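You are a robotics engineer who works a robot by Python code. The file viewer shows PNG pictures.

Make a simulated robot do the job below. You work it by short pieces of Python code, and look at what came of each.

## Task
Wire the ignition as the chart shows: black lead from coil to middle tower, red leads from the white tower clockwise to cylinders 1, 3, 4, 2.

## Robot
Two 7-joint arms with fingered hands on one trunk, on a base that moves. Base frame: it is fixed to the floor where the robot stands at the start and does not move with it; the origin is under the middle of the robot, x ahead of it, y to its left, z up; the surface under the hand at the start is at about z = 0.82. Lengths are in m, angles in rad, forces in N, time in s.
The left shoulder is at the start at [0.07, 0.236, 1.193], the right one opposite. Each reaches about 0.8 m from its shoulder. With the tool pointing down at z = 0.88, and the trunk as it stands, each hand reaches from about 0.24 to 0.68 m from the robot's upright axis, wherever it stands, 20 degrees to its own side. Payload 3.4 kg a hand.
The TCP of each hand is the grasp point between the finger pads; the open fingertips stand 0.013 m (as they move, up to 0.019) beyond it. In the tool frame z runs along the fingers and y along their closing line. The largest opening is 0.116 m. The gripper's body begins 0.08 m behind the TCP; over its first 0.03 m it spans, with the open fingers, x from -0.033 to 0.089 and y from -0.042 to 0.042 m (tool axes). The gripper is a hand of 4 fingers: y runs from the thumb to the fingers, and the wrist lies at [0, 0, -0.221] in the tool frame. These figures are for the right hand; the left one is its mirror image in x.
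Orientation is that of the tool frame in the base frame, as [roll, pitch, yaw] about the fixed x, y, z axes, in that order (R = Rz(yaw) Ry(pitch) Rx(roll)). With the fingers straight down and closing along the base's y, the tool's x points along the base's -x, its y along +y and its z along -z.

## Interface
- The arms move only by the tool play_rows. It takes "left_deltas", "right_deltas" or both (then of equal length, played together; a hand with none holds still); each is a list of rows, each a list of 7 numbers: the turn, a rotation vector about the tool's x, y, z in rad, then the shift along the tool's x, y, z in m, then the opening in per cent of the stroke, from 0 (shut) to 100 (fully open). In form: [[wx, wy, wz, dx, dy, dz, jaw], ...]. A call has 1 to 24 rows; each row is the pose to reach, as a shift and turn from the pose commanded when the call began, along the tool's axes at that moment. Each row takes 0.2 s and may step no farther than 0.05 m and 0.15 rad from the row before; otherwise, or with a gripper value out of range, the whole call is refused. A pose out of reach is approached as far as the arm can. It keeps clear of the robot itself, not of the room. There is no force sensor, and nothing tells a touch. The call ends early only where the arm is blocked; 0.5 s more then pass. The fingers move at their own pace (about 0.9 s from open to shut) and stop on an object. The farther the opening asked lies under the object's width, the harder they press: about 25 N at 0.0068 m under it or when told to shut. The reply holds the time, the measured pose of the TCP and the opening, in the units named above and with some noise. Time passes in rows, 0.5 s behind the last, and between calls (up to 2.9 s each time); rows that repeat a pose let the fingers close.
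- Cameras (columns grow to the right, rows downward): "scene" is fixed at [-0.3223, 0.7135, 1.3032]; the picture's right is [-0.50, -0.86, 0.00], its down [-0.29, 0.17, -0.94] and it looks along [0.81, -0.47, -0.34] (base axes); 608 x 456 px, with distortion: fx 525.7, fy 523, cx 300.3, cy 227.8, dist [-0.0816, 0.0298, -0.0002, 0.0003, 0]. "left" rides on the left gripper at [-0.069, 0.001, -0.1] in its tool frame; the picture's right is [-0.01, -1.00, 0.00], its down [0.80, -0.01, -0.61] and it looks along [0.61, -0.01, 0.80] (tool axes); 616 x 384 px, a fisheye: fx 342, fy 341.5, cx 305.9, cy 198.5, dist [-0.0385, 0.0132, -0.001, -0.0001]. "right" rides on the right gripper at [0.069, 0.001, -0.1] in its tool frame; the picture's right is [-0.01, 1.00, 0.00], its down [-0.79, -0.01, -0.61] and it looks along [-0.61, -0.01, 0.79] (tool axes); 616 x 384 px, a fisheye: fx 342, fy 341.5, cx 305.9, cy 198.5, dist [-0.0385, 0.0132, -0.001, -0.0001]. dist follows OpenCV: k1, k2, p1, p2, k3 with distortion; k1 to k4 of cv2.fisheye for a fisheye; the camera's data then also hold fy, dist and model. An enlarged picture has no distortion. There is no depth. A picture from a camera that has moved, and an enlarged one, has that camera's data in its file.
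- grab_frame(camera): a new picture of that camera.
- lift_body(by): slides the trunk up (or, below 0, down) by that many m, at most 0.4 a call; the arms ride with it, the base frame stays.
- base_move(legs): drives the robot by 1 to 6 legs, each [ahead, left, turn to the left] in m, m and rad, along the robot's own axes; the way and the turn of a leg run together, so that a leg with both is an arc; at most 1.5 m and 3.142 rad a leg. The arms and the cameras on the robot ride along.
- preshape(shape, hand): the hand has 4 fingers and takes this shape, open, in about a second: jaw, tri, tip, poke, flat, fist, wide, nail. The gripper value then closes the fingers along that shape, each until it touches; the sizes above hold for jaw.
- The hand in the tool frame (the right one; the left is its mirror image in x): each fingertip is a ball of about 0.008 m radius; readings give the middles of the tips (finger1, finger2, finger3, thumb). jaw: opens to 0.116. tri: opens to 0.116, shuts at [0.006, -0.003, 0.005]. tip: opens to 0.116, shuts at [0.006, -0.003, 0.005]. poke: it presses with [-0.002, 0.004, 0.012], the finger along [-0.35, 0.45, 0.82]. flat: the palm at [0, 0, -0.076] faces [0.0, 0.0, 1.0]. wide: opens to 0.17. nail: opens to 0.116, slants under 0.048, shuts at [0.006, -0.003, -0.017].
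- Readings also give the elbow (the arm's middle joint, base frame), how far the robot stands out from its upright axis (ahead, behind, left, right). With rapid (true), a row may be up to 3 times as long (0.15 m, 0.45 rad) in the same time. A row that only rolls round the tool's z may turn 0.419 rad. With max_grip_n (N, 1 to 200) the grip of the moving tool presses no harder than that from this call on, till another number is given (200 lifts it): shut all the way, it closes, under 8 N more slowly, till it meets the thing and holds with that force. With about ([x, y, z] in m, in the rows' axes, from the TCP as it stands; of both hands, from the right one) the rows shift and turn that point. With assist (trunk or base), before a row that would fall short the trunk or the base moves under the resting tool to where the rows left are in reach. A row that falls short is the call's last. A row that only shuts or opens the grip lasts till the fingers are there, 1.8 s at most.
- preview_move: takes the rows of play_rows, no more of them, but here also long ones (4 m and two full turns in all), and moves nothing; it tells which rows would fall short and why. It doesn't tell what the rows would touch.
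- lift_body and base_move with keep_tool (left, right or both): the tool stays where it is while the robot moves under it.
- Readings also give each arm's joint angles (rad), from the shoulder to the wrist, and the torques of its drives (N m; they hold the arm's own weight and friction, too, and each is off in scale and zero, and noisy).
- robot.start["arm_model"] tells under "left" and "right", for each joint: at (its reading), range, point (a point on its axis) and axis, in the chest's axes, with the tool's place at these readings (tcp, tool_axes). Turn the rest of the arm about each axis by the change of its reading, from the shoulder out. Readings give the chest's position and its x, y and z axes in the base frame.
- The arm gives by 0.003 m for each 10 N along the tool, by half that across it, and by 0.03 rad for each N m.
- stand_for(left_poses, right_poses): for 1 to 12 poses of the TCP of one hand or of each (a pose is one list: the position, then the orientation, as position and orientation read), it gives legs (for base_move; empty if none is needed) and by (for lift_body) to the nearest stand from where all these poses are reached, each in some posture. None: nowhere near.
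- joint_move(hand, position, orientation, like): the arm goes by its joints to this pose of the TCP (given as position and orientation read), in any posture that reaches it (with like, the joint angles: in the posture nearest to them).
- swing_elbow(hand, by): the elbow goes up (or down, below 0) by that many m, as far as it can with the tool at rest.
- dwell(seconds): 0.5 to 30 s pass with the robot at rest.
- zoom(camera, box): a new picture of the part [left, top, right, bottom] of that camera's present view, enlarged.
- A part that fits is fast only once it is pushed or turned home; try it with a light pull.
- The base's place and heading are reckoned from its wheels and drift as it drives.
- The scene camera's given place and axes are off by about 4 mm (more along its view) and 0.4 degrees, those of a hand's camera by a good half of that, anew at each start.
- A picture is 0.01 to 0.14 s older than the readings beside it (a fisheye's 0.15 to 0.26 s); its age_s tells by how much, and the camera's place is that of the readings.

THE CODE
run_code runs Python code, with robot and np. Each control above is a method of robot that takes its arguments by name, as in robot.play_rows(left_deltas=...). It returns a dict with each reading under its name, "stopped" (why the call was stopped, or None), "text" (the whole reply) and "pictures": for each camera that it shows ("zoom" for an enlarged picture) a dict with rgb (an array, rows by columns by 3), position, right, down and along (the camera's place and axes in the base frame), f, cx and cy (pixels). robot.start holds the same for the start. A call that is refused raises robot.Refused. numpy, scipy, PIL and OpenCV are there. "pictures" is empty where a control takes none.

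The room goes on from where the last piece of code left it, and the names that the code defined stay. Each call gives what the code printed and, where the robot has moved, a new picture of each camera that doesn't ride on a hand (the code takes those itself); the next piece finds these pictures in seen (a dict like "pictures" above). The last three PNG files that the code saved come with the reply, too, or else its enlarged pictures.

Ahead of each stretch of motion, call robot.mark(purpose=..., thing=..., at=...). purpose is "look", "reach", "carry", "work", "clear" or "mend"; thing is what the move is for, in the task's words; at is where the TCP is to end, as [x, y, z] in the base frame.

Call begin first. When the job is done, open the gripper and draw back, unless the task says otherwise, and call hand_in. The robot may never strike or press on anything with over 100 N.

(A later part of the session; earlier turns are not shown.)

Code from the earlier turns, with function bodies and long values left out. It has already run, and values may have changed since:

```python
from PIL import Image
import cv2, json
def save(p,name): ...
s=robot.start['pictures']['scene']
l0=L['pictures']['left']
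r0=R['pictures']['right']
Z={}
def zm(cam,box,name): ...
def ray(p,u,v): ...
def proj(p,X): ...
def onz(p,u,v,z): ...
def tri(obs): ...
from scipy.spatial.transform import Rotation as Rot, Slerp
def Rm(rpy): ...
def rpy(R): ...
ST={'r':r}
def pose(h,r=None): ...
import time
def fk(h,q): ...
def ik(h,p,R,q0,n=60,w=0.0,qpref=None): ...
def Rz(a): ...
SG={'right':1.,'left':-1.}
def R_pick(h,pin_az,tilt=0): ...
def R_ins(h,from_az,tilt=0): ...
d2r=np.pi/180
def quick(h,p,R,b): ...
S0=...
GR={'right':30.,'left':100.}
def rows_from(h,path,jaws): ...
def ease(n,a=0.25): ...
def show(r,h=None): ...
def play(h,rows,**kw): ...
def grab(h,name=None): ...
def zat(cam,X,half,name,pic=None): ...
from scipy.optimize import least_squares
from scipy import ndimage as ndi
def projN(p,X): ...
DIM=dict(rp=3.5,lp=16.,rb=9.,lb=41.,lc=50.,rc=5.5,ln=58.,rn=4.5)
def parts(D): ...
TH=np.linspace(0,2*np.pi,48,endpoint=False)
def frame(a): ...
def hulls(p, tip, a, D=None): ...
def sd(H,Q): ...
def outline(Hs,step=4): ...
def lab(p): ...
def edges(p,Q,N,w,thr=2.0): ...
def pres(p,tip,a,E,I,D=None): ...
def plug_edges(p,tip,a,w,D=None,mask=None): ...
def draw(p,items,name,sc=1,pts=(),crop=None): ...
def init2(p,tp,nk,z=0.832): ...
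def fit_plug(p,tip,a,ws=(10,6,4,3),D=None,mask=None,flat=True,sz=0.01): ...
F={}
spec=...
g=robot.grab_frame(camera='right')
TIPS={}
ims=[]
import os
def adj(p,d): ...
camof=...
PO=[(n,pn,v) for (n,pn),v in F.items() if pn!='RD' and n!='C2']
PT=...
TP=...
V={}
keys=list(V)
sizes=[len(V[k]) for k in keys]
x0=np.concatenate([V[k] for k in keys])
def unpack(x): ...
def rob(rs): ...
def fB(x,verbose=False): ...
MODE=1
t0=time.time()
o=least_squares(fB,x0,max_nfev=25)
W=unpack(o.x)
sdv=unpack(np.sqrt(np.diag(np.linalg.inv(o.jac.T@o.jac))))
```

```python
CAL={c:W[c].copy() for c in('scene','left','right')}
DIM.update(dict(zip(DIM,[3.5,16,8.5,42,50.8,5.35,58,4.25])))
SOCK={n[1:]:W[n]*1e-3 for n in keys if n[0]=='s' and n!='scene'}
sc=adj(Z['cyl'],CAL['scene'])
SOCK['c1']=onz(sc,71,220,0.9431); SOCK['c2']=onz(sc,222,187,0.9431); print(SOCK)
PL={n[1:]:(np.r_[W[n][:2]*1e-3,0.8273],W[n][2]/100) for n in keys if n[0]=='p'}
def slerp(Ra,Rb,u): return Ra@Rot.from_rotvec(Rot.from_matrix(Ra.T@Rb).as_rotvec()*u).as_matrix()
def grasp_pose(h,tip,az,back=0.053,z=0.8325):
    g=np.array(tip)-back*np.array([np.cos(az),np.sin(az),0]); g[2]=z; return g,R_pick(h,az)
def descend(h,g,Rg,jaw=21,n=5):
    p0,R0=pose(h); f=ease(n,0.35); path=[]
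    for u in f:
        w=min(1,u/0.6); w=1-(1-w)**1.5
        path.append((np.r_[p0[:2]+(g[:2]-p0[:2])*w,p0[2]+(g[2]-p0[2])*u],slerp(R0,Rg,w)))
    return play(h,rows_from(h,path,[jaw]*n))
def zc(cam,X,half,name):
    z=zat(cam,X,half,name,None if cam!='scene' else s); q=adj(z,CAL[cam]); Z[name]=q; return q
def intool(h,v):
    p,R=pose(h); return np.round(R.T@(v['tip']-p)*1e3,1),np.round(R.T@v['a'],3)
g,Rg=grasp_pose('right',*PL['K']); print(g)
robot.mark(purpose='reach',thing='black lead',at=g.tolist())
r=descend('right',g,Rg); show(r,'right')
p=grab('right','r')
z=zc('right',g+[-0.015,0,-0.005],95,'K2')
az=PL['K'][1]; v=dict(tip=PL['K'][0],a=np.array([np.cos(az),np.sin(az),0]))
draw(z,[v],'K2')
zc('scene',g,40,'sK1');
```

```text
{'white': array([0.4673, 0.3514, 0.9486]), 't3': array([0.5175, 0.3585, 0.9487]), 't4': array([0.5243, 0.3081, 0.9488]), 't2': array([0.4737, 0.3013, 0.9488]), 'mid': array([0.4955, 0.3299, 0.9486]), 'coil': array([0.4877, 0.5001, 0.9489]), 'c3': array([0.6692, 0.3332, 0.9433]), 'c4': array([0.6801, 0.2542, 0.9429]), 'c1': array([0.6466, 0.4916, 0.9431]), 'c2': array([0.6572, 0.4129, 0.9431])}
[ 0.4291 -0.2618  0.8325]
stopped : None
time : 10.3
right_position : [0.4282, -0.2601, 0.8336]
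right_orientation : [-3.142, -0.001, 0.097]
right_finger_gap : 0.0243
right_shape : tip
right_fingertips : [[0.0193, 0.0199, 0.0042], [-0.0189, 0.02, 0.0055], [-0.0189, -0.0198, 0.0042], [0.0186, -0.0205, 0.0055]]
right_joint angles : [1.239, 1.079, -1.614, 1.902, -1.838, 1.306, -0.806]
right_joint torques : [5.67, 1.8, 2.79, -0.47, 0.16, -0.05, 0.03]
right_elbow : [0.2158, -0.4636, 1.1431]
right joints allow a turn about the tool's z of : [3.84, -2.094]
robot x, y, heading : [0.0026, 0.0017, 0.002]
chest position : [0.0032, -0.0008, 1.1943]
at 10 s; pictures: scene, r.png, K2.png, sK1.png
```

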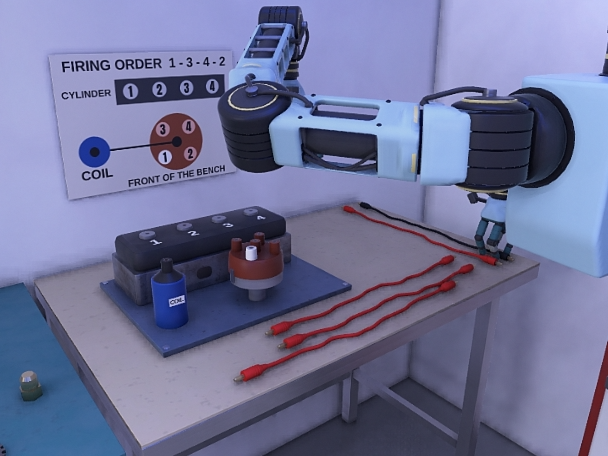

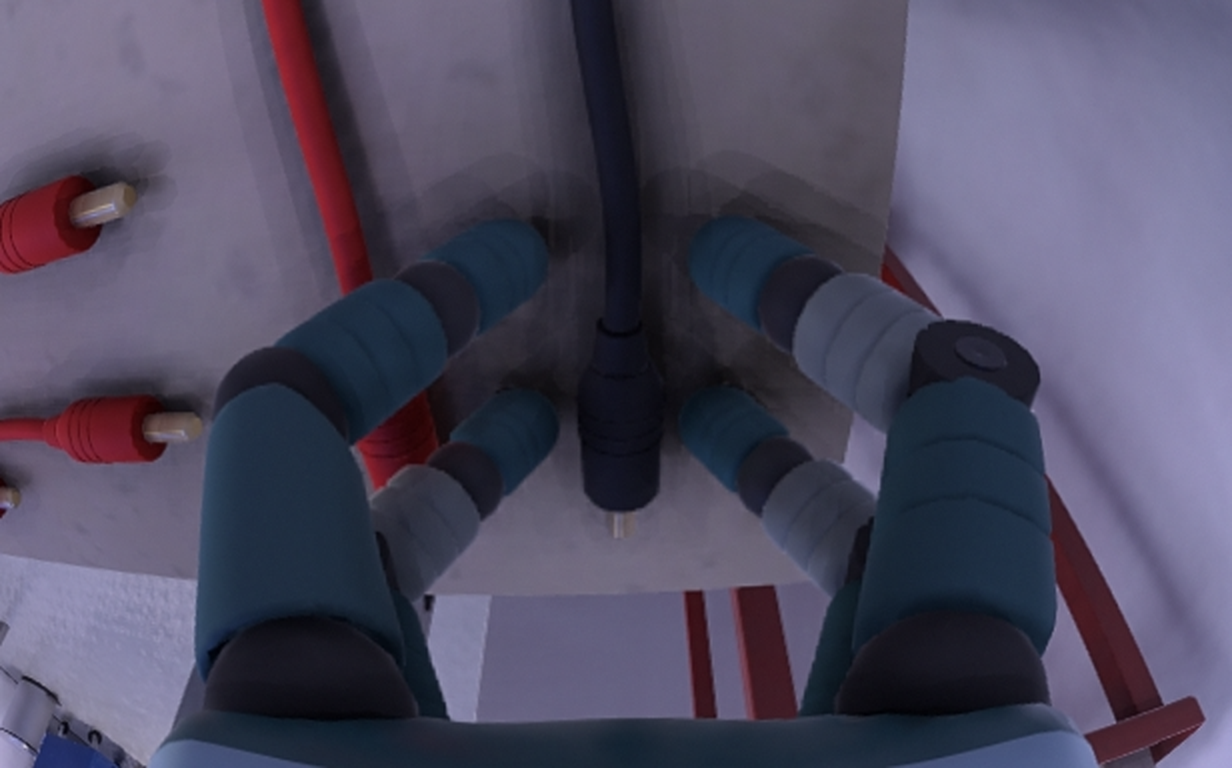

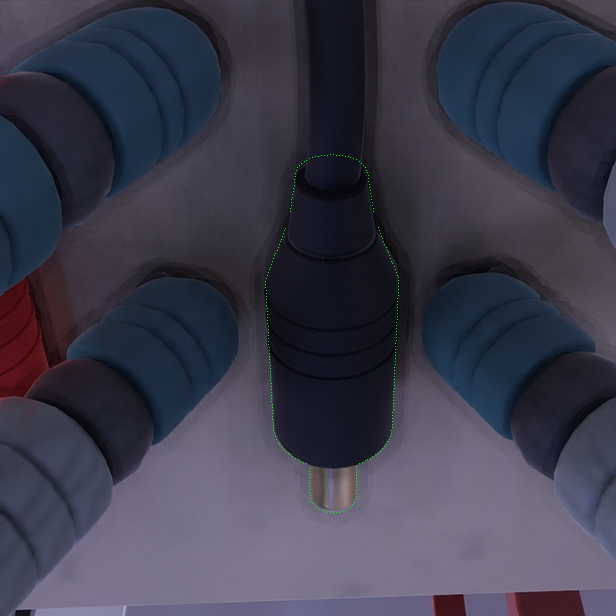

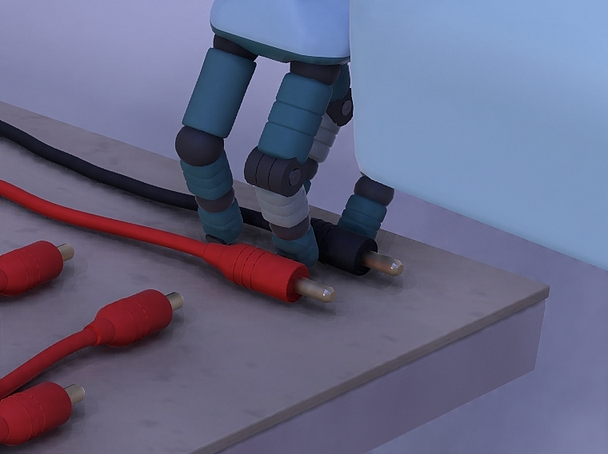

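```python
r=play('right',[[0,0,0,0,0,0,0]]); show(r,'right')
p=grab('right','r')
z=zc('right',g+[-0.015,0,-0.005],95,'K2')
v2=fit_plug(z,v['tip'],v['a'],ws=(6,4,3),flat=False); print(v2['tip'],v2['a'],v2['res'],intool('right',v2))
draw(z,[v2],'K2')
zc('scene',g,40,'sK1');
```

```text
stopped : None
time : 11.2
right_position : [0.4283, -0.2602, 0.8339]
right_orientation : [3.14, 0.002, 0.1]
right_finger_gap : 0.0078
right_shape : tip
right_fingertips : [[0.0192, 0.0118, 0.0052], [-0.0179, 0.0161, 0.0049], [-0.0191, -0.0147, 0.0049], [0.019, -0.0083, 0.0047]]
right_joint angles : [1.241, 1.077, -1.614, 1.901, -1.836, 1.309, -0.808]
right_joint torques : [5.41, 2.15, 2.49, -0.69, -0.06, -0.1, 0.12]
right_elbow : [0.2195, -0.4635, 1.1402]
right joints allow a turn about the tool's z of : [3.84, -2.094]
robot x, y, heading : [0.0026, 0.0017, 0.002]
chest position : [0.0032, -0.0007, 1.1941]
[ 0.3806 -0.2664  0.8295] [-0.9909 -0.1163 -0.0683] 0.7046562036665172 (array([-48.1,   1.4,   4.5]), array([-0.997,  0.017,  0.07 ]))
at 14 s; pictures: scene, r.png, K2.png, sK1.png
```

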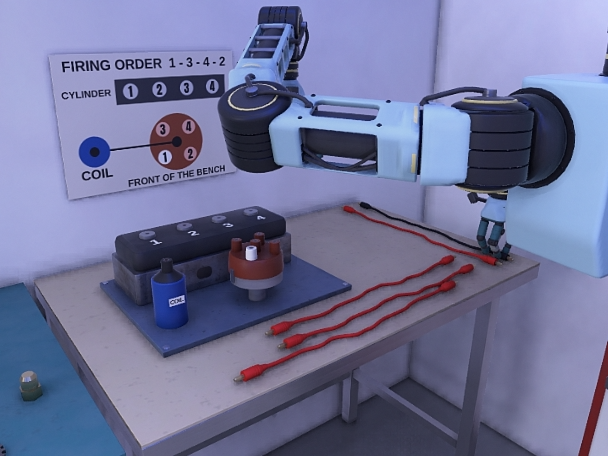

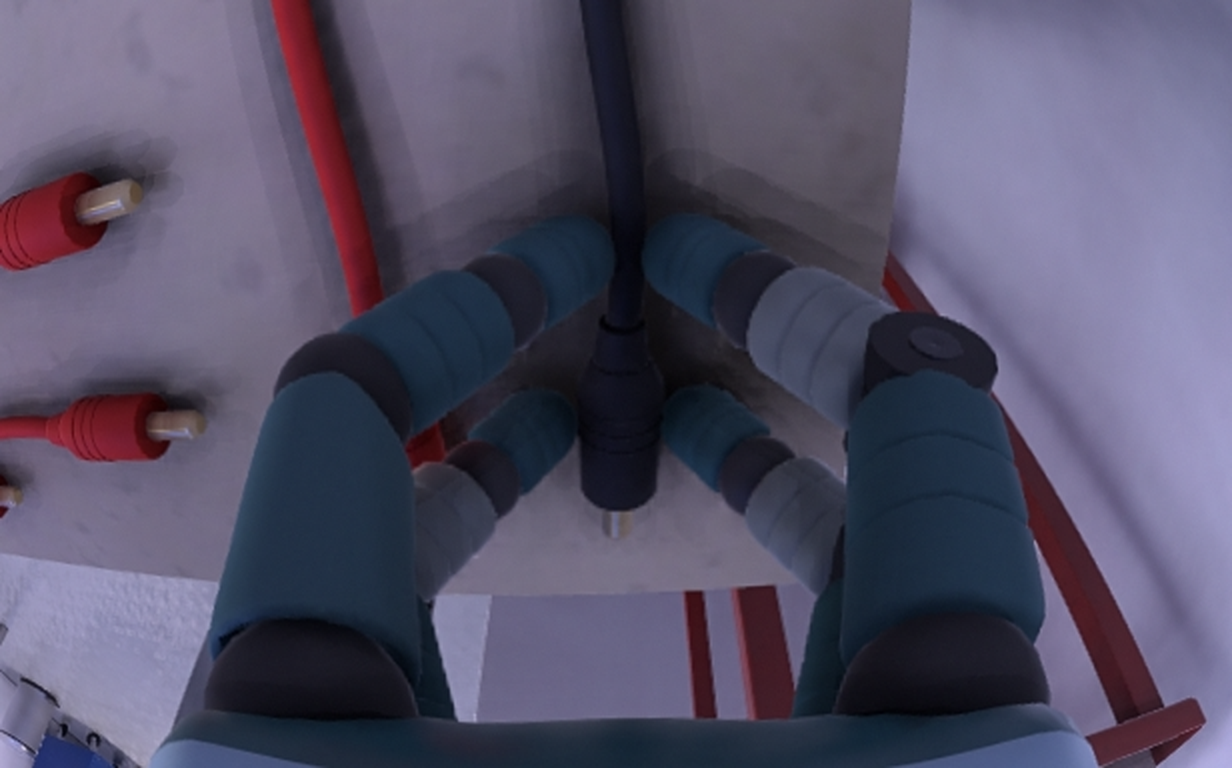

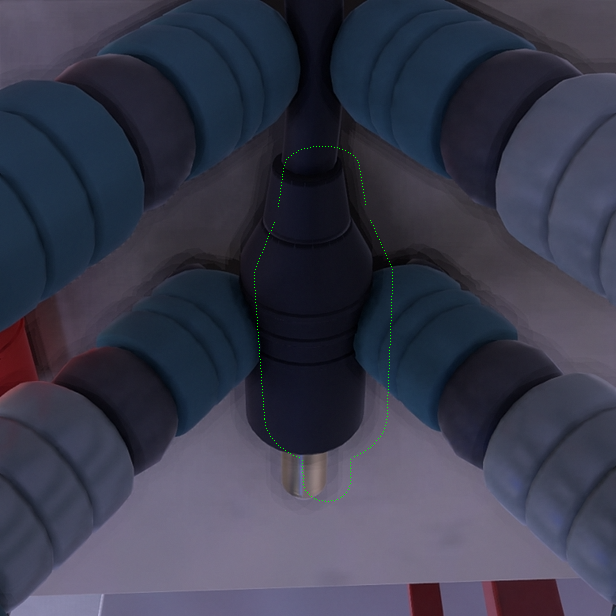

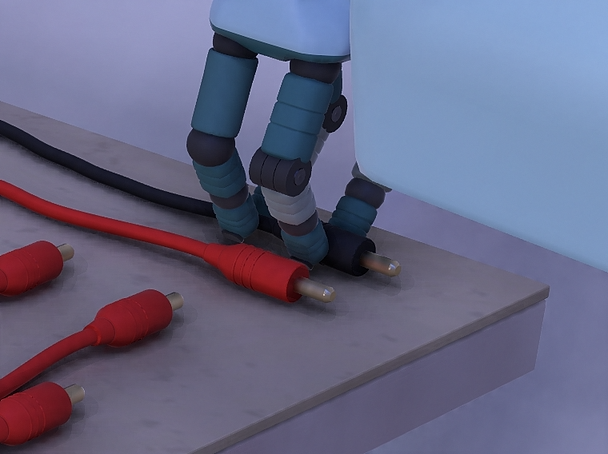

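```python
print({k:v for k,v in z.items() if k not in('rgb','lab')})
print({k:v for k,v in p.items() if k not in('rgb','lab')})
print(projN(z,v['tip']),proj(p,v['tip']),proj(p,g+[-0.015,0,-0.005]))
for i in range(4):
    gg=robot.grab_frame(camera='right'); q=gg['pictures']['right']; print(gg['text'],q['position'],q['right'],q['along'],proj(q,v['tip']))
z=zc('right',g+[-0.015,0,-0.005],95,'K2'); print({k:v for k,v in z.items() if k not in('rgb','lab')})
draw(z,[v],'K2');
```

```text
{'position': array([ 0.4979, -0.2511,  0.9344]), 'right': array([ 0.0852, -0.9964,  0.0029]), 'down': array([-0.7958, -0.0663,  0.6019]), 'along': array([-0.5995, -0.0536, -0.7986]), 'f': 1038.2, 'cx': 293.9, 'cy': 278.6, 'age_s': 0.191, 'reply': {'stopped': None, 'text': '3.04 times; it has an f, cx and cy of its own', '3.04 times; it has an f, cx and cy of its own': ''}}
{'position': array([ 0.4982, -0.2528,  0.9351]), 'right': array([ 0.0898, -0.996 , -0.0005]), 'down': array([-0.7948, -0.0719,  0.6026]), 'along': array([-0.6002, -0.0538, -0.7981]), 'f': 342.0, 'cx': 305.9, 'cy': 198.5, 'fy': 341.5, 'dist': array([-0.0385,  0.0132, -0.001 , -0.0001]), 'model': 'fisheye', 'age_s': 0.191}
[326.8685 495.779 ] [312.6055 267.6874] [309.6304 205.1327]
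taken [ 0.4985 -0.2525  0.9336] [ 0.0902 -0.9959 -0.0013] [-0.6022 -0.0536 -0.7966] [313.2848 269.6906]
taken [ 0.4985 -0.2525  0.9336] [ 0.0902 -0.9959 -0.0013] [-0.6022 -0.0536 -0.7966] [313.2848 269.6906]
taken [ 0.4985 -0.2525  0.9336] [ 0.0902 -0.9959 -0.0013] [-0.6022 -0.0536 -0.7966] [313.2848 269.6906]
taken [ 0.4985 -0.2525  0.9336] [ 0.0902 -0.9959 -0.0013] [-0.6022 -0.0536 -0.7966] [313.2848 269.6906]
{'position': array([ 0.498 , -0.2511,  0.9344]), 'right': array([ 0.0852, -0.9964,  0.003 ]), 'down': array([-0.7957, -0.0662,  0.6021]), 'along': array([-0.5997, -0.0537, -0.7984]), 'f': 1038.2, 'cx': 293.9, 'cy': 278.6, 'age_s': 0.192, 'reply': {'stopped': None, 'text': '3.04 times; it has an f, cx and cy of its own', '3.04 times; it has an f, cx and cy of its own': ''}}
at 14 s; pictures: K2.png
```

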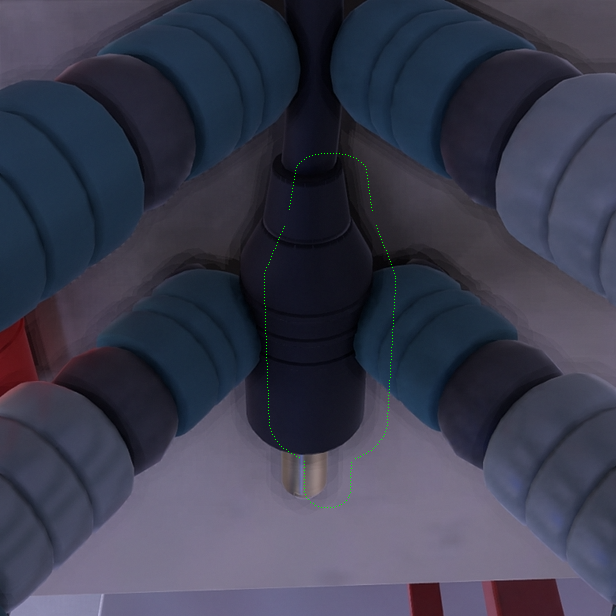

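```python
v2=fit_plug(z,*init2(z,(304,485),(306,175),0.8275),ws=(8,6,4,3),flat=False); print(v2['tip'],v2['a'],v2['res'],intool('right',v2))
draw(z,[v2],'K2')
sc=adj(s,CAL['scene']); zl=adj(Z['legs'],CAL['scene'])
C1=onz(sc,143,449,0.8188);C2=onz(zl,463,63,0.8188);C3=onz(sc,35,279,0.8188); print(C1,C2,C3)
ex=(C1-C2)/np.linalg.norm(C1-C2); ey=np.array([ex[1],-ex[0],0]); print(ex,ey,np.linalg.norm(C1-C2))
for zz in (0.79,0.77,0.75,0.73,0.70):
    X=onz(zl,368,135,zz); print(zz,X,(X-C2)@ex,(X-C2)@ey)
X=onz(zl,95,373,0); print('back foot',X,(X-C2)@ex,(X-C2)@ey)
zm('left',[300,170,460,260],'Lbase')
zm('scene',[60,340,300,456],'legs2');
```

```text
[ 0.3776 -0.2634  0.8267] [-0.9961 -0.088  -0.0059] 0.684158819621234 (array([-50.7,  -1.9,   7.3]), array([-1.   , -0.012,  0.008]))
[0.212  0.6247 0.8188] [ 0.3458 -0.3228  0.8188] [0.8219 0.702  0.8188]
[-0.1399  0.9902  0.    ] [0.9902 0.1399 0.    ] 0.9569111870100551
0.79 [ 0.3108 -0.1227  0.79  ] 0.2029681472499502 -0.006716318021051273
0.77 [ 0.3358 -0.1554  0.77  ] 0.1671503433089587 0.01347218231184359
0.75 [ 0.3608 -0.188   0.75  ] 0.13133253936796707 0.033660682644738656
0.73 [ 0.3858 -0.2207  0.73  ] 0.09551473542697546 0.053849182977633726
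0.7 [ 0.4233 -0.2696  0.7   ] 0.041788029515488156 0.08413193347697612
back foot [ 0.8946 -0.2072  0.    ] 0.037634238851689594 0.5594932756871852
Lbase (616, 616, 3) {'f': 1203.1, 'cx': 20.8, 'cy': 243.6}
legs2 (454, 608, 3) {'f': 1291.9, 'cx': 608.7, 'cy': -139.3}
at 14 s; pictures: K2.png, Lbase.png, legs2.png
```

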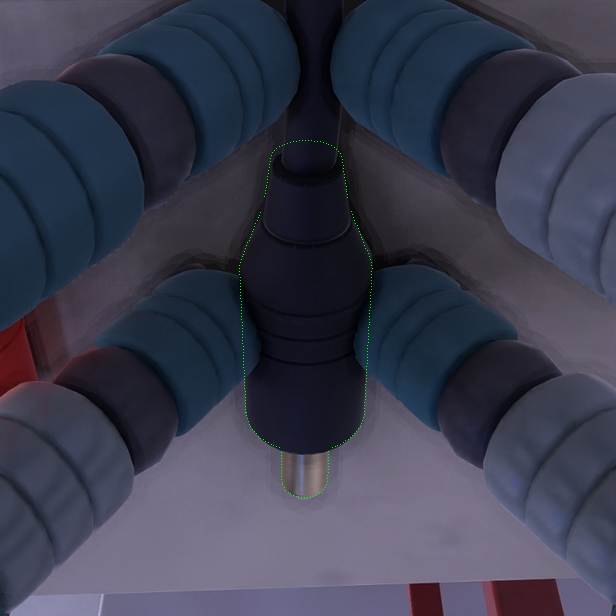

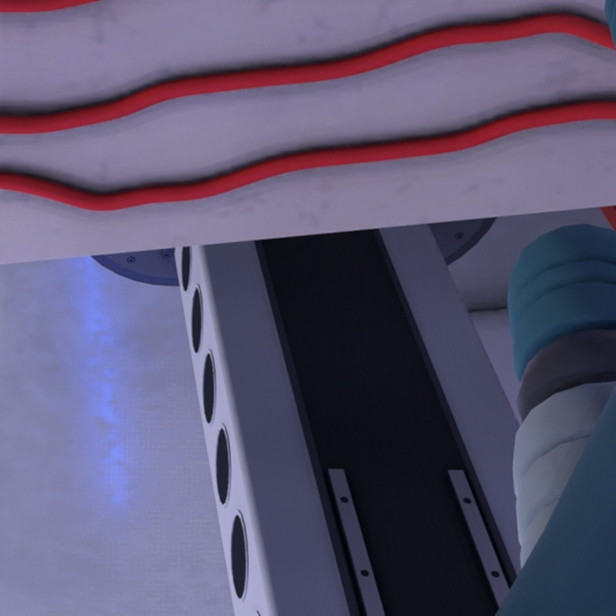

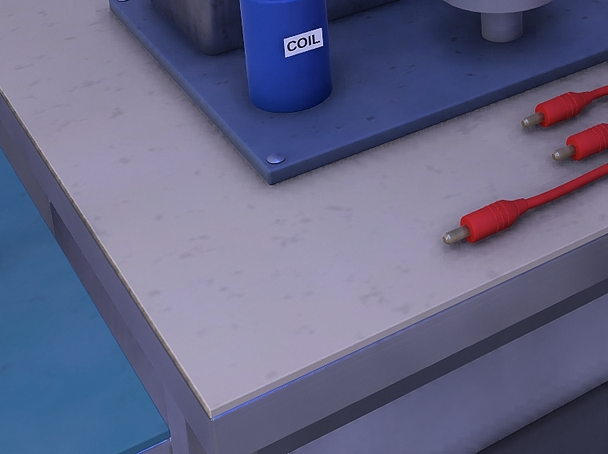

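```python
from scipy.interpolate import CubicSpline, PchipInterpolator
def spline_path(h,wps,vmax=0.035,wmax=0.135,a=0.2,start=None,nmin=3):
    # wps: list of (p,R[,jaw]); smooth path through them, rows within the step limits
    p0,R0=start or pose(h); P=[p0]+[np.array(w[0],float) for w in wps]; Rs=[R0]+[w[1] for w in wps]
    J=[GR[h]]
    for w in wps: J.append(w[2] if len(w)>2 else J[-1])
    Wv=[np.zeros(3)]
    for R in Rs[1:]:
        w=Rot.from_matrix(R0.T@R).as_rotvec(); n=np.linalg.norm(w)
        if n>1e-6 and np.linalg.norm(w-2*np.pi*w/n-Wv[-1])<np.linalg.norm(w-Wv[-1]): w=w-2*np.pi*w/n
        Wv.append(w)
    t=np.r_[0,np.cumsum([max(np.linalg.norm(P[i+1]-P[i])/vmax,Rot.from_matrix(Rs[i].T@Rs[i+1]).magnitude()/wmax,0.3) for i in range(len(wps))])]
    fp=PchipInterpolator(t,np.array(P)); fw=PchipInterpolator(t,np.array(Wv))
    tt=np.linspace(0,t[-1],300); pp=fp(tt); rr=Rot.from_rotvec(fw(tt))
    c=np.r_[0,np.cumsum(np.maximum(np.linalg.norm(np.diff(pp,axis=0),axis=1)/vmax,(rr[:-1].inv()*rr[1:]).magnitude()/wmax)+1e-9)]
    n=max(nmin,int(np.ceil(c[-1]/(1-a))))
    while np.diff(np.r_[0,ease(n,a)]).max()*c[-1]>1.02: n+=1
    ts=np.interp(ease(n,a)*c[-1],c,tt)
    path=[(fp(u),R0@Rot.from_rotvec(fw(u)).as_matrix()) for u in ts]
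    return path,[float(np.interp(u,t,J)) for u in ts]
def go(h,wps,preview=False,kw={},**k):
    path,jaws=spline_path(h,wps,**k)
    if len(path)>24 and not preview:
        for a_ in (0.15,0.1,0.06):
            k2=dict(k); k2.update(a=a_,wmax=max(k.get('wmax',0),0.145),vmax=max(k.get('vmax',0),0.042)); path,jaws=spline_path(h,wps,**k2)
            if len(path)<=24: break
    if preview:
        idx=np.unique(np.linspace(0,len(path)-1,min(24,len(path))).round().astype(int))
        t=robot.preview_move(**{h+'_deltas':rows_from(h,[path[i] for i in idx],[jaws[i] for i in idx])})['text']; print(len(path),'rows:',t); return t
    nch=int(np.ceil(len(path)/24)); m=int(np.ceil(len(path)/nch))
    for i in range(0,len(path),m):
        r=play(h,rows_from(h,path[i:i+m],jaws[i:i+m]),**kw)
        if r['stopped']: break
    return r
p0,R0=pose('right'); Ri=R_ins('right',-127*d2r)
wps=[(p0+[0,0,0.04],R0),(np.array([0.43,-0.17,1.0]),slerp(R0,Ri,0.45)),(np.array([0.42,0.03,1.07]),Ri)]
go('right',wps,preview=True);
```

```text
19 rows: right hand would fall short: row 12, 13, 14, 15, 16, 17, 18, 19 (row 12: joint 4 at its end (1 is at the shoulder); short by 0.027 m and 0.122 rad; another posture of the arm reaches the last pose; with assist the robot looks for a place from which the rows are in reach)
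right fingertips at the last pose, as now bent (base frame): [[0.432, 0.026, 1.088], [0.433, 0.024, 1.05], [0.412, 0.04, 1.05], [0.417, 0.037, 1.088]]
at 14 s; pictures: scene
```

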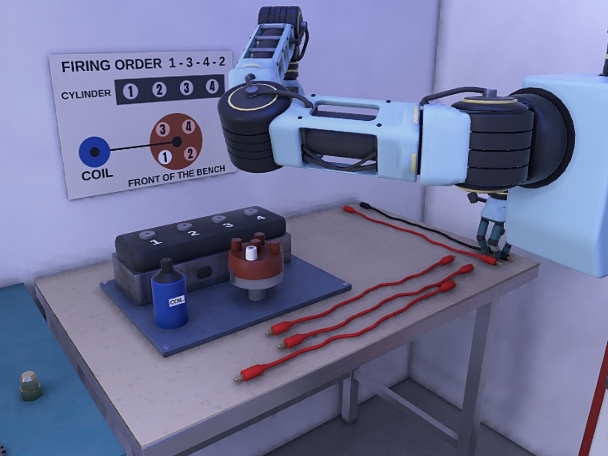

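```python
q=np.array(r['right_joint angles'])
for j4 in (0.035,0.3,1.0,2.0,2.3,2.513):
    q[3]=j4; _,_,pts,_=fk('right',q); print(j4,np.linalg.norm(pts[5]-pts[1]))
wps=[(p0+[0,0,0.04],R0),(np.array([0.47,-0.18,0.98]),slerp(R0,Ri,0.45)),(np.array([0.46,0.03,1.06]),Ri)]
go('right',wps,preview=True);
def track(h,path,q0,base=None):
    rr=ST['r']; C=np.array(rr['chest axes']).T; c=np.array(rr['chest position'])
    if base is not None: C=Rz(base[2]); c=np.array([base[0],base[1],1.194+base[3]])
    q=np.array(q0); out=[]
    for p,R in path:
        q,e=ik(h,C.T@(p-c),C.T@R,q); _,_,pts,_=fk(h,q); out.append((q.copy(),e,C@pts[3]+c))
    return out
path,_=spline_path('right',wps)
for q,e,el in track('right',path,r['right_joint angles'])[::3]: print(q.round(2),round(e,4),el.round(3))
```

```text
0.035 0.5778791189262219
0.3 0.5790754325954556
1.0 0.5340321369909032
2.0 0.3608960479466721
2.3 0.2893491125056167
2.513 0.23467076588630892
19 rows: every row is in reach
right fingertips at the last pose, as now bent (base frame): [[0.472, 0.026, 1.078], [0.473, 0.024, 1.04], [0.452, 0.04, 1.04], [0.457, 0.037, 1.078]]
[ 1.25  1.07 -1.61  1.89 -1.83  1.32 -0.81] 0.0 [ 0.218 -0.463  1.143]
[ 1.34  1.14 -1.54  2.   -1.75  1.4  -0.82] 0.0 [ 0.207 -0.473  1.164]
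[ 1.35  1.27 -1.47  2.18 -1.83  1.12 -0.9 ] 0.0 [ 0.176 -0.49   1.173]
[ 1.29  1.36 -1.46  2.31 -2.01  0.76 -0.91] 0.0 [ 0.152 -0.499  1.174]
[ 1.16  1.3  -1.44  2.39 -2.54  0.47 -0.62] 0.0001 [ 0.163 -0.493  1.157]
[ 0.45  0.89 -0.86  2.32 -2.84  0.4  -0.9 ] 0.0 [ 0.169 -0.436  1.033]
[ 0.37  0.71 -0.84  2.24 -2.86  0.32 -1.09] 0.0 [ 0.168 -0.399  0.995]
at 14 s; pictures: scene
```

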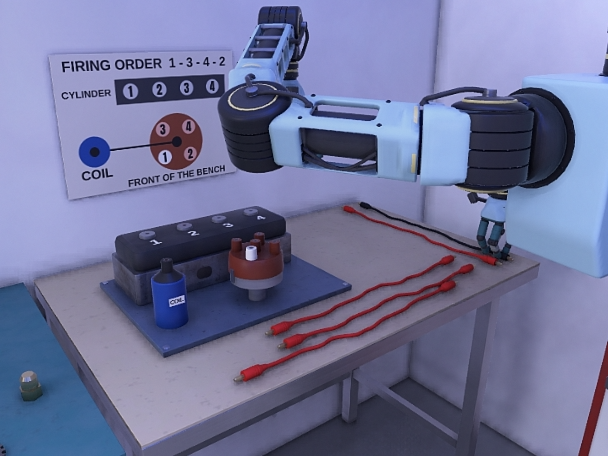

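```python
robot.mark(purpose='carry',thing='black lead to the middle tower',at=[0.492,0.326,0.985])
r=go('right',wps); show(r,'right')
p=grab('right','r')
```

```text
stopped : None
time : 18.2
right_position : [0.4583, 0.0293, 1.0583]
right_orientation : [-1.205, -1.57, -1.015]
right_finger_gap : 0.0031
right_shape : tip
right_fingertips : [[0.0185, 0.0113, 0.0053], [-0.0188, 0.0118, 0.0044], [-0.0195, -0.0132, 0.0037], [0.0195, -0.008, 0.0054]]
right_joint angles : [0.332, 0.703, -0.805, 2.258, -2.827, 0.323, -1.147]
right_joint torques : [5.66, 1.12, 3.22, 3.04, -0.04, -0.98, -0.01]
right_elbow : [0.1647, -0.3979, 0.9899]
right joints allow a turn about the tool's z of : [3.142, -1.92]
robot x, y, heading : [0.0026, 0.0017, 0.002]
chest position : [0.0037, -0.0006, 1.1942]
at 18 s; pictures: scene, r.png
```

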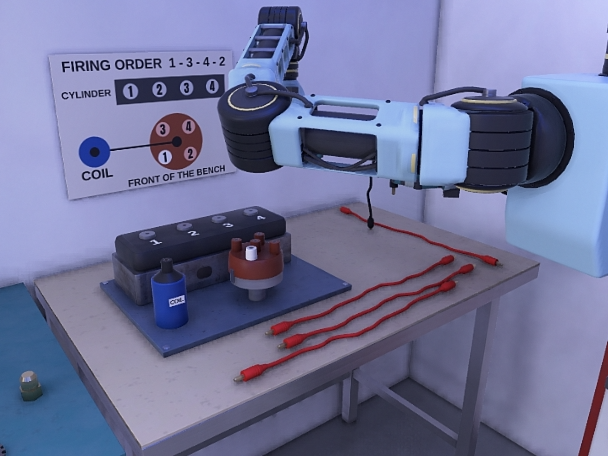

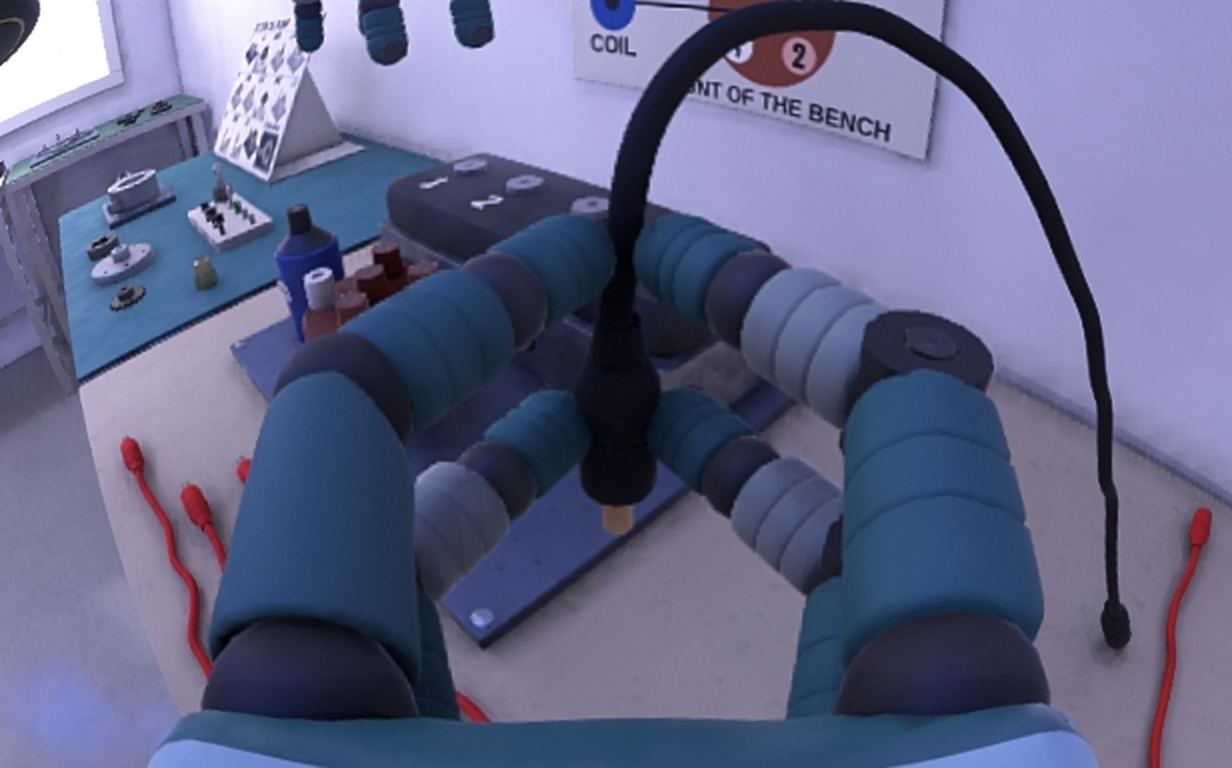

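```python
def tool2w(h,x): p,R=pose(h); return p+R@np.array(x)
z=zc('right',tool2w('right',[-0.015,0,0.006]),80,'K2')
p_,R_=pose('right')
v3=fit_plug(z,tool2w('right',[-0.0507,-0.001,0.0085]),R_@np.array([-1,0,0.01]),ws=(8,6,4,3),flat=False); print(v3['tip'],v3['a'],v3['res'],intool('right',v3))
im=draw(z,[v3],None); b=np.clip((z['rgb']/255.)**0.5*255,0,255).astype(np.uint8)
Image.fromarray(np.concatenate([im,b],1)).save('K2.png')
zc('scene',tool2w('right',[-0.03,0,0.0]),40,'sK1');
```

```text
[0.4618 0.035  1.0095] [-0.0045  0.0145 -0.9999] 1.0028858802713754 (array([-48.8,  -0.6,   6.7]), array([-1.   , -0.012,  0.009]))
at 18 s; pictures: K2.png, sK1.png
```

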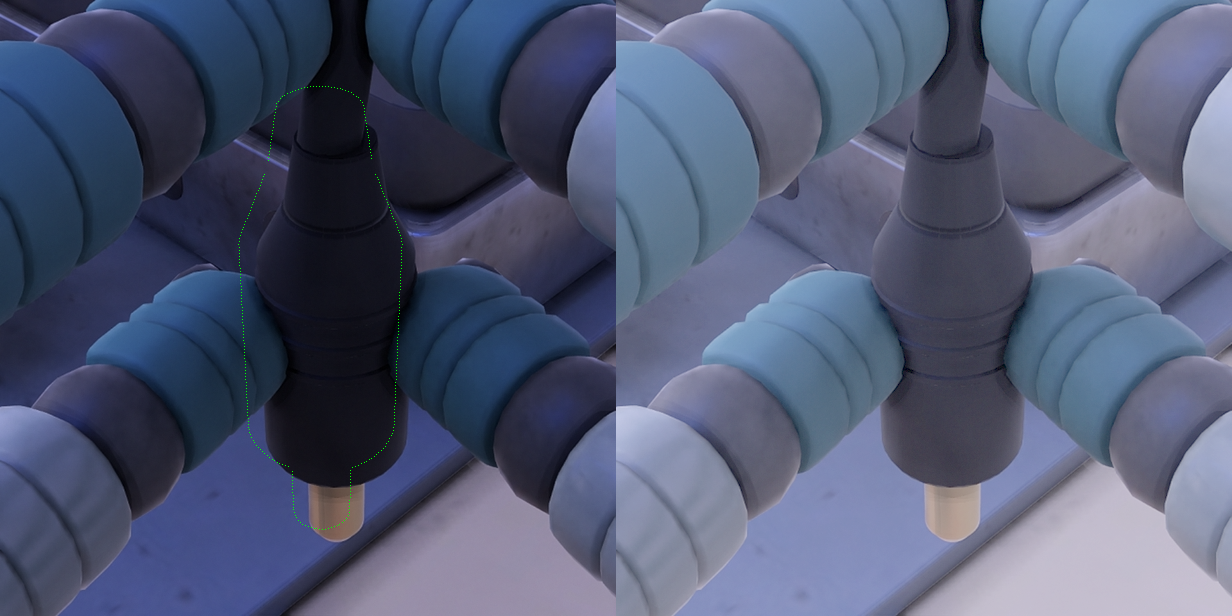

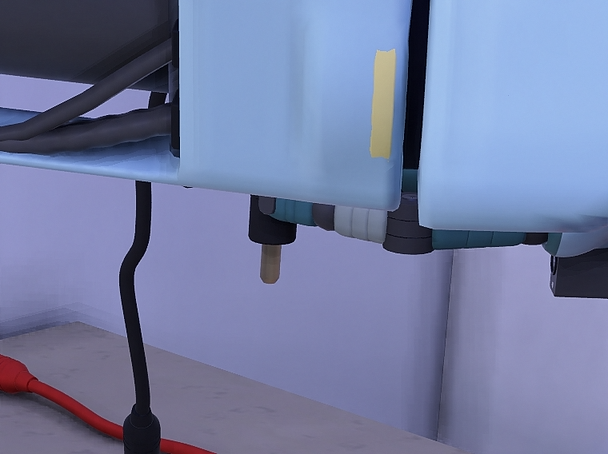

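```python
MNT={}
for h,pic in(('right',r0),('left',l0)):
    Rt=Rm(robot.start[h+'_orientation']); C=np.c_[pic['right'],pic['down'],pic['along']]
    U,_,Vt=np.linalg.svd(Rt.T@C); MNT[h]=(np.array([SG[h]*0.069,0.001,-0.1]),U@Vt)
def tool_from_pic(h,pic):   # raw (uncalibrated) picture
    C=np.c_[pic['right'],pic['down'],pic['along']]; U,_,Vt=np.linalg.svd(C); R=U@Vt@MNT[h][1].T
    return np.array(pic['position'])-R@MNT[h][0],R
CUR={}
def refresh(h,name=None):
    pic=grab(h,name); CUR[h]=tool_from_pic(h,pic); return pic
def pose(h,r=None):
    if r is None:
        refresh(h); return CUR[h][0].copy(),CUR[h][1].copy()
    return np.array(r[h+'_position'],float),Rm(r[h+'_orientation'])
print(pose('right')[0],pose('right',ST['r'])[0])
def init_hand(h,z,tp,nk,zt=0.008):
    p,R=pose(h); out=[]
    for uv in(tp,nk):
        o,d=ray(z,*uv); out.append(o+d*((zt-(o-p)@R[:,2])/(d@R[:,2])))
    a=out[0]-out[1]; return out[0],a/np.linalg.norm(a)
v3=fit_plug(z,*init_hand('right',z,(337,528),(336,142)),ws=(10,6,4,3),flat=False); print(v3['tip'],v3['a'],v3['res'],intool('right',v3))
draw(z,[v3],'K2')
r=robot.base_move(legs=[[0.03,0.22,0]]); ST['r']=r; show(r,'right')
p=refresh('right','r'); pl=refresh('left','l')
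```

```text
[0.4596 0.0287 1.0587] [0.4583 0.0293 1.0583]
[0.4647 0.0358 1.0048] [-0.0013  0.0099 -1.    ] 0.4722842220038753 (array([-54. ,  -0.3,   8.7]), array([-1.   , -0.008,  0.006]))
stopped : None
time : 26.3
right_position : [0.4903, 0.2529, 1.0584]
right_orientation : [-0.329, -1.567, -1.883]
right_finger_gap : 0.0031
right_shape : tip
right_fingertips : [[0.0185, 0.0113, 0.0053], [-0.0188, 0.0118, 0.0044], [-0.0195, -0.0132, 0.0037], [0.0195, -0.008, 0.0054]]
right_joint angles : [0.332, 0.703, -0.803, 2.257, -2.829, 0.321, -1.147]
right_joint torques : [6.1, 0.94, 2.75, 2.94, 0.05, -0.88, 0.01]
right_elbow : [0.1955, -0.1732, 0.9943]
robot x, y, heading : [0.0299, 0.2245, 0.008]
chest position : [0.0337, 0.2225, 1.1932]
at 27 s; pictures: scene, K2.png, r.png, l.png
```

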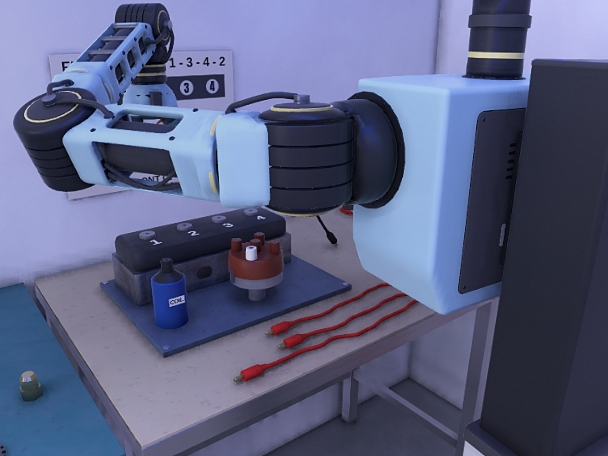

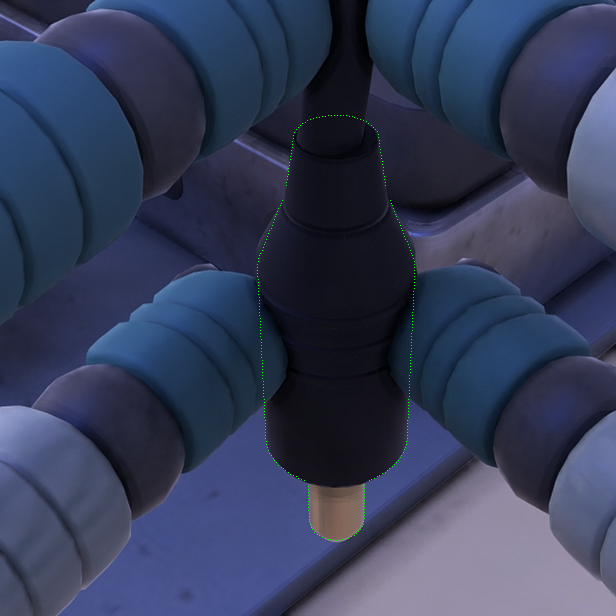

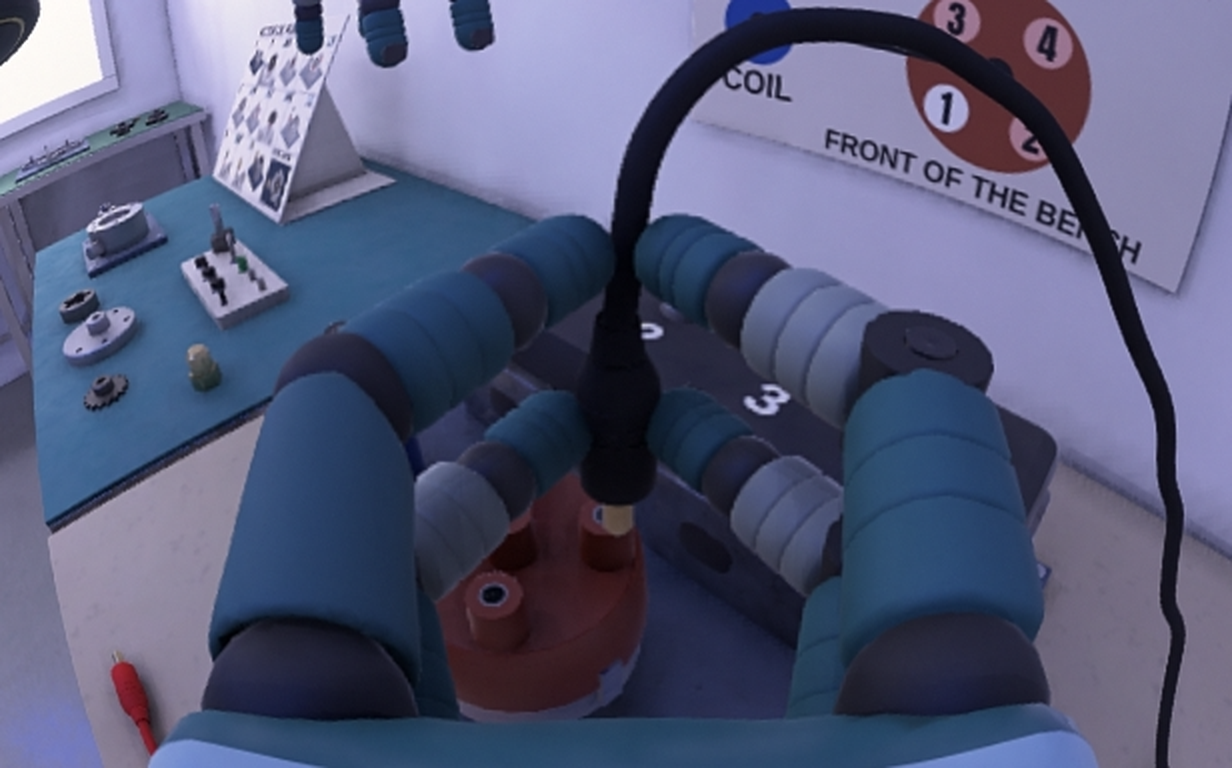

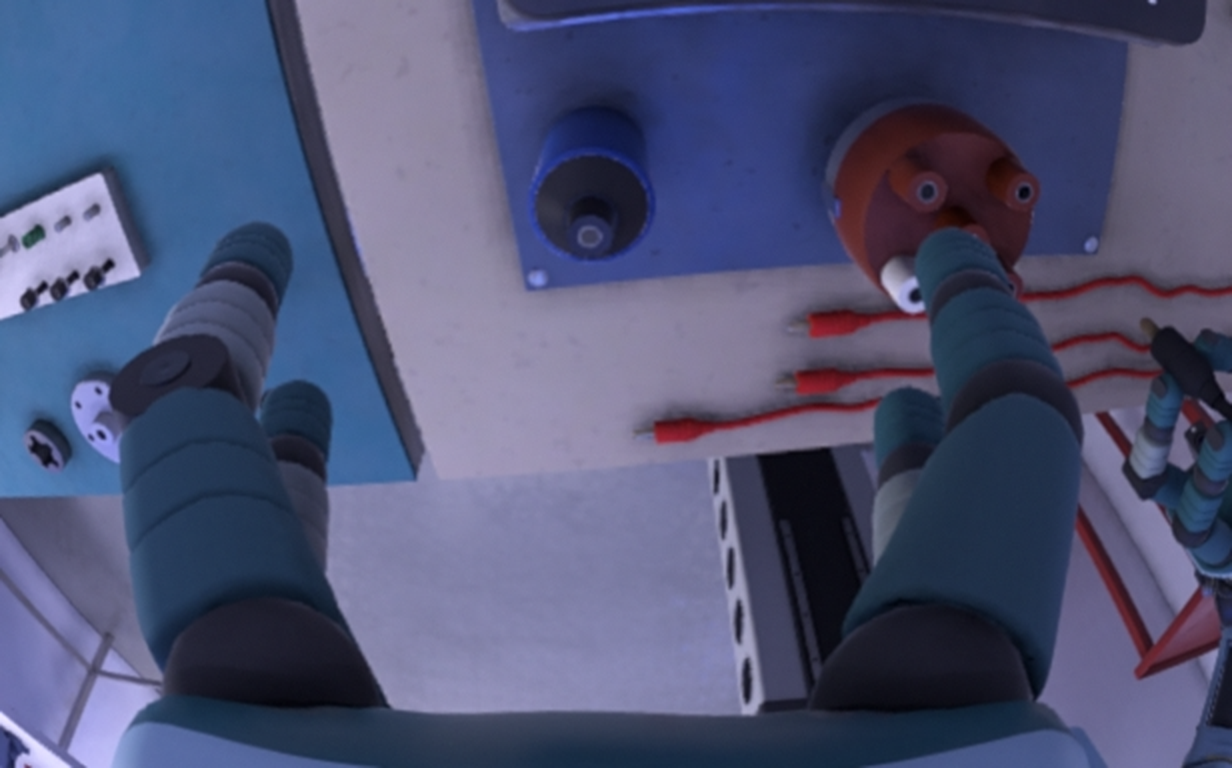

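```python
TH2=np.linspace(0,2*np.pi,72,endpoint=False); CIRC=np.c_[np.cos(TH2),np.sin(TH2),np.zeros(72)]
def fit_ring(p,X,rad=0.004,ws=(6,4,3),sign=1,freer=True,thr=2.0,keep=None):
    X=np.array(X,float); L=lab(p)[...,0]
    for w in ws:
        Q=projN(p,X+rad*CIRC); Tn=np.roll(Q,-1,0)-np.roll(Q,1,0); N=np.c_[Tn[:,1],-Tn[:,0]]; N/=np.linalg.norm(N,axis=1)[:,None]
        if ((Q-Q.mean(0))*N).sum()<0: N=-N
        t=np.arange(-w,w+.01,.25); P=Q[:,None]+t[None,:,None]*N[:,None]
        G=ndi.gaussian_filter1d(ndi.map_coordinates(L,[P[...,1],P[...,0]],order=1,mode='nearest'),2,axis=1,order=1)*4
        G=G*sign if sign else np.abs(G)
        k=G.argmax(1); ok=(G.max(1)>thr)&(k>0)&(k<len(t)-1); E=Q+t[k][:,None]*N
        if keep is not None: ok&=keep(E)
        Wp=np.array([onz(p,*e,X[2]) for e in E[ok]])[:,:2]*1e3
        def f(x): return np.r_[rob((np.linalg.norm(Wp-x[:2],axis=1)-x[2])/0.15),(x[2]-rad*1e3)/(1 if freer else 0.001)]
        x=least_squares(f,np.r_[X[:2]*1e3,rad*1e3]).x; X[:2]=x[:2]*1e-3; rad=x[2]*1e-3
    return dict(X=X,rad=rad,uv=projN(p,X),n=int(ok.sum()),E=E[ok],res=float(np.median(np.abs(np.linalg.norm(Wp-x[:2],axis=1)-x[2]))))
def crop_ring(p,f,sz=50,out=300):
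    im=p['rgb'].copy(); u,v=f['uv']; k=out/(2*sz)
    M=np.array([[k,0,out/2-k*u],[0,k,out/2-k*v]]); im=cv2.warpAffine(im,M,(out,out),flags=cv2.INTER_CUBIC)
    for q in projN(p,f['X']+f['rad']*CIRC[::2]): cv2.circle(im,tuple(np.int32(M@np.r_[q,1]+.5)),1,(0,255,0),-1)
    return im
ims=[];RF={}
# old views
for n in('white','t3','t4','t2','mid'):
    q=adj(Z['Ldist'],CAL['left']); f=fit_ring(q,SOCK[n]); print('old',n,f['X'],round(f['rad']*1e3,2),f['n'],round(f['res'],2))
def hand_pick(h,pic,uv,zz):
    return onz(adj(pic,CAL[h]),*uv,zz)
for h,pic,n,uv in[('left',pl,'coil',(589/2,235/2)),('left',pl,'t3',(927/2,190/2)),('left',pl,'t4',(1023/2,190/2)),('right',p,'t2',(492/2,594/2))]:
    X=hand_pick(h,pic,(uv[0]-.25,uv[1]-.25),0.9487); zq=zc(h,X,40,'tmp'); f=fit_ring(zq,X,ws=(8,5,3)); RF[n]=(h,zq,f)
    print(h,n,f['X'],round(f['rad']*1e3,2),f['n'],round(f['res'],2),(f['X']-SOCK[n])*1e3); ims.append(crop_ring(zq,f,80))
Image.fromarray(np.concatenate(ims,1)).save('fit.png')
```

```text
old white [0.4668 0.3519 0.9486] 3.98 72 0.06
old t3 [0.5172 0.3586 0.9487] 3.95 72 0.05
old t4 [0.5241 0.3082 0.9488] 3.94 72 0.05
old t2 [0.4736 0.3014 0.9488] 3.92 72 0.06
old mid [0.4954 0.3301 0.9486] 3.95 72 0.06
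left coil [0.4863 0.4998 0.9487] 4.02 72 0.03 [-1.4565 -0.3305 -0.1839]
left t3 [0.5159 0.357  0.9487] 3.99 72 0.04 [-1.5763 -1.47    0.0444]
left t4 [0.5227 0.3061 0.9487] 3.97 72 0.05 [-1.5939 -1.9597 -0.1238]
right t2 [0.4762 0.3037 0.9487] 3.99 72 0.03 [ 2.5547  2.3959 -0.0763]
at 27 s; pictures: tmp.png, fit.png
```

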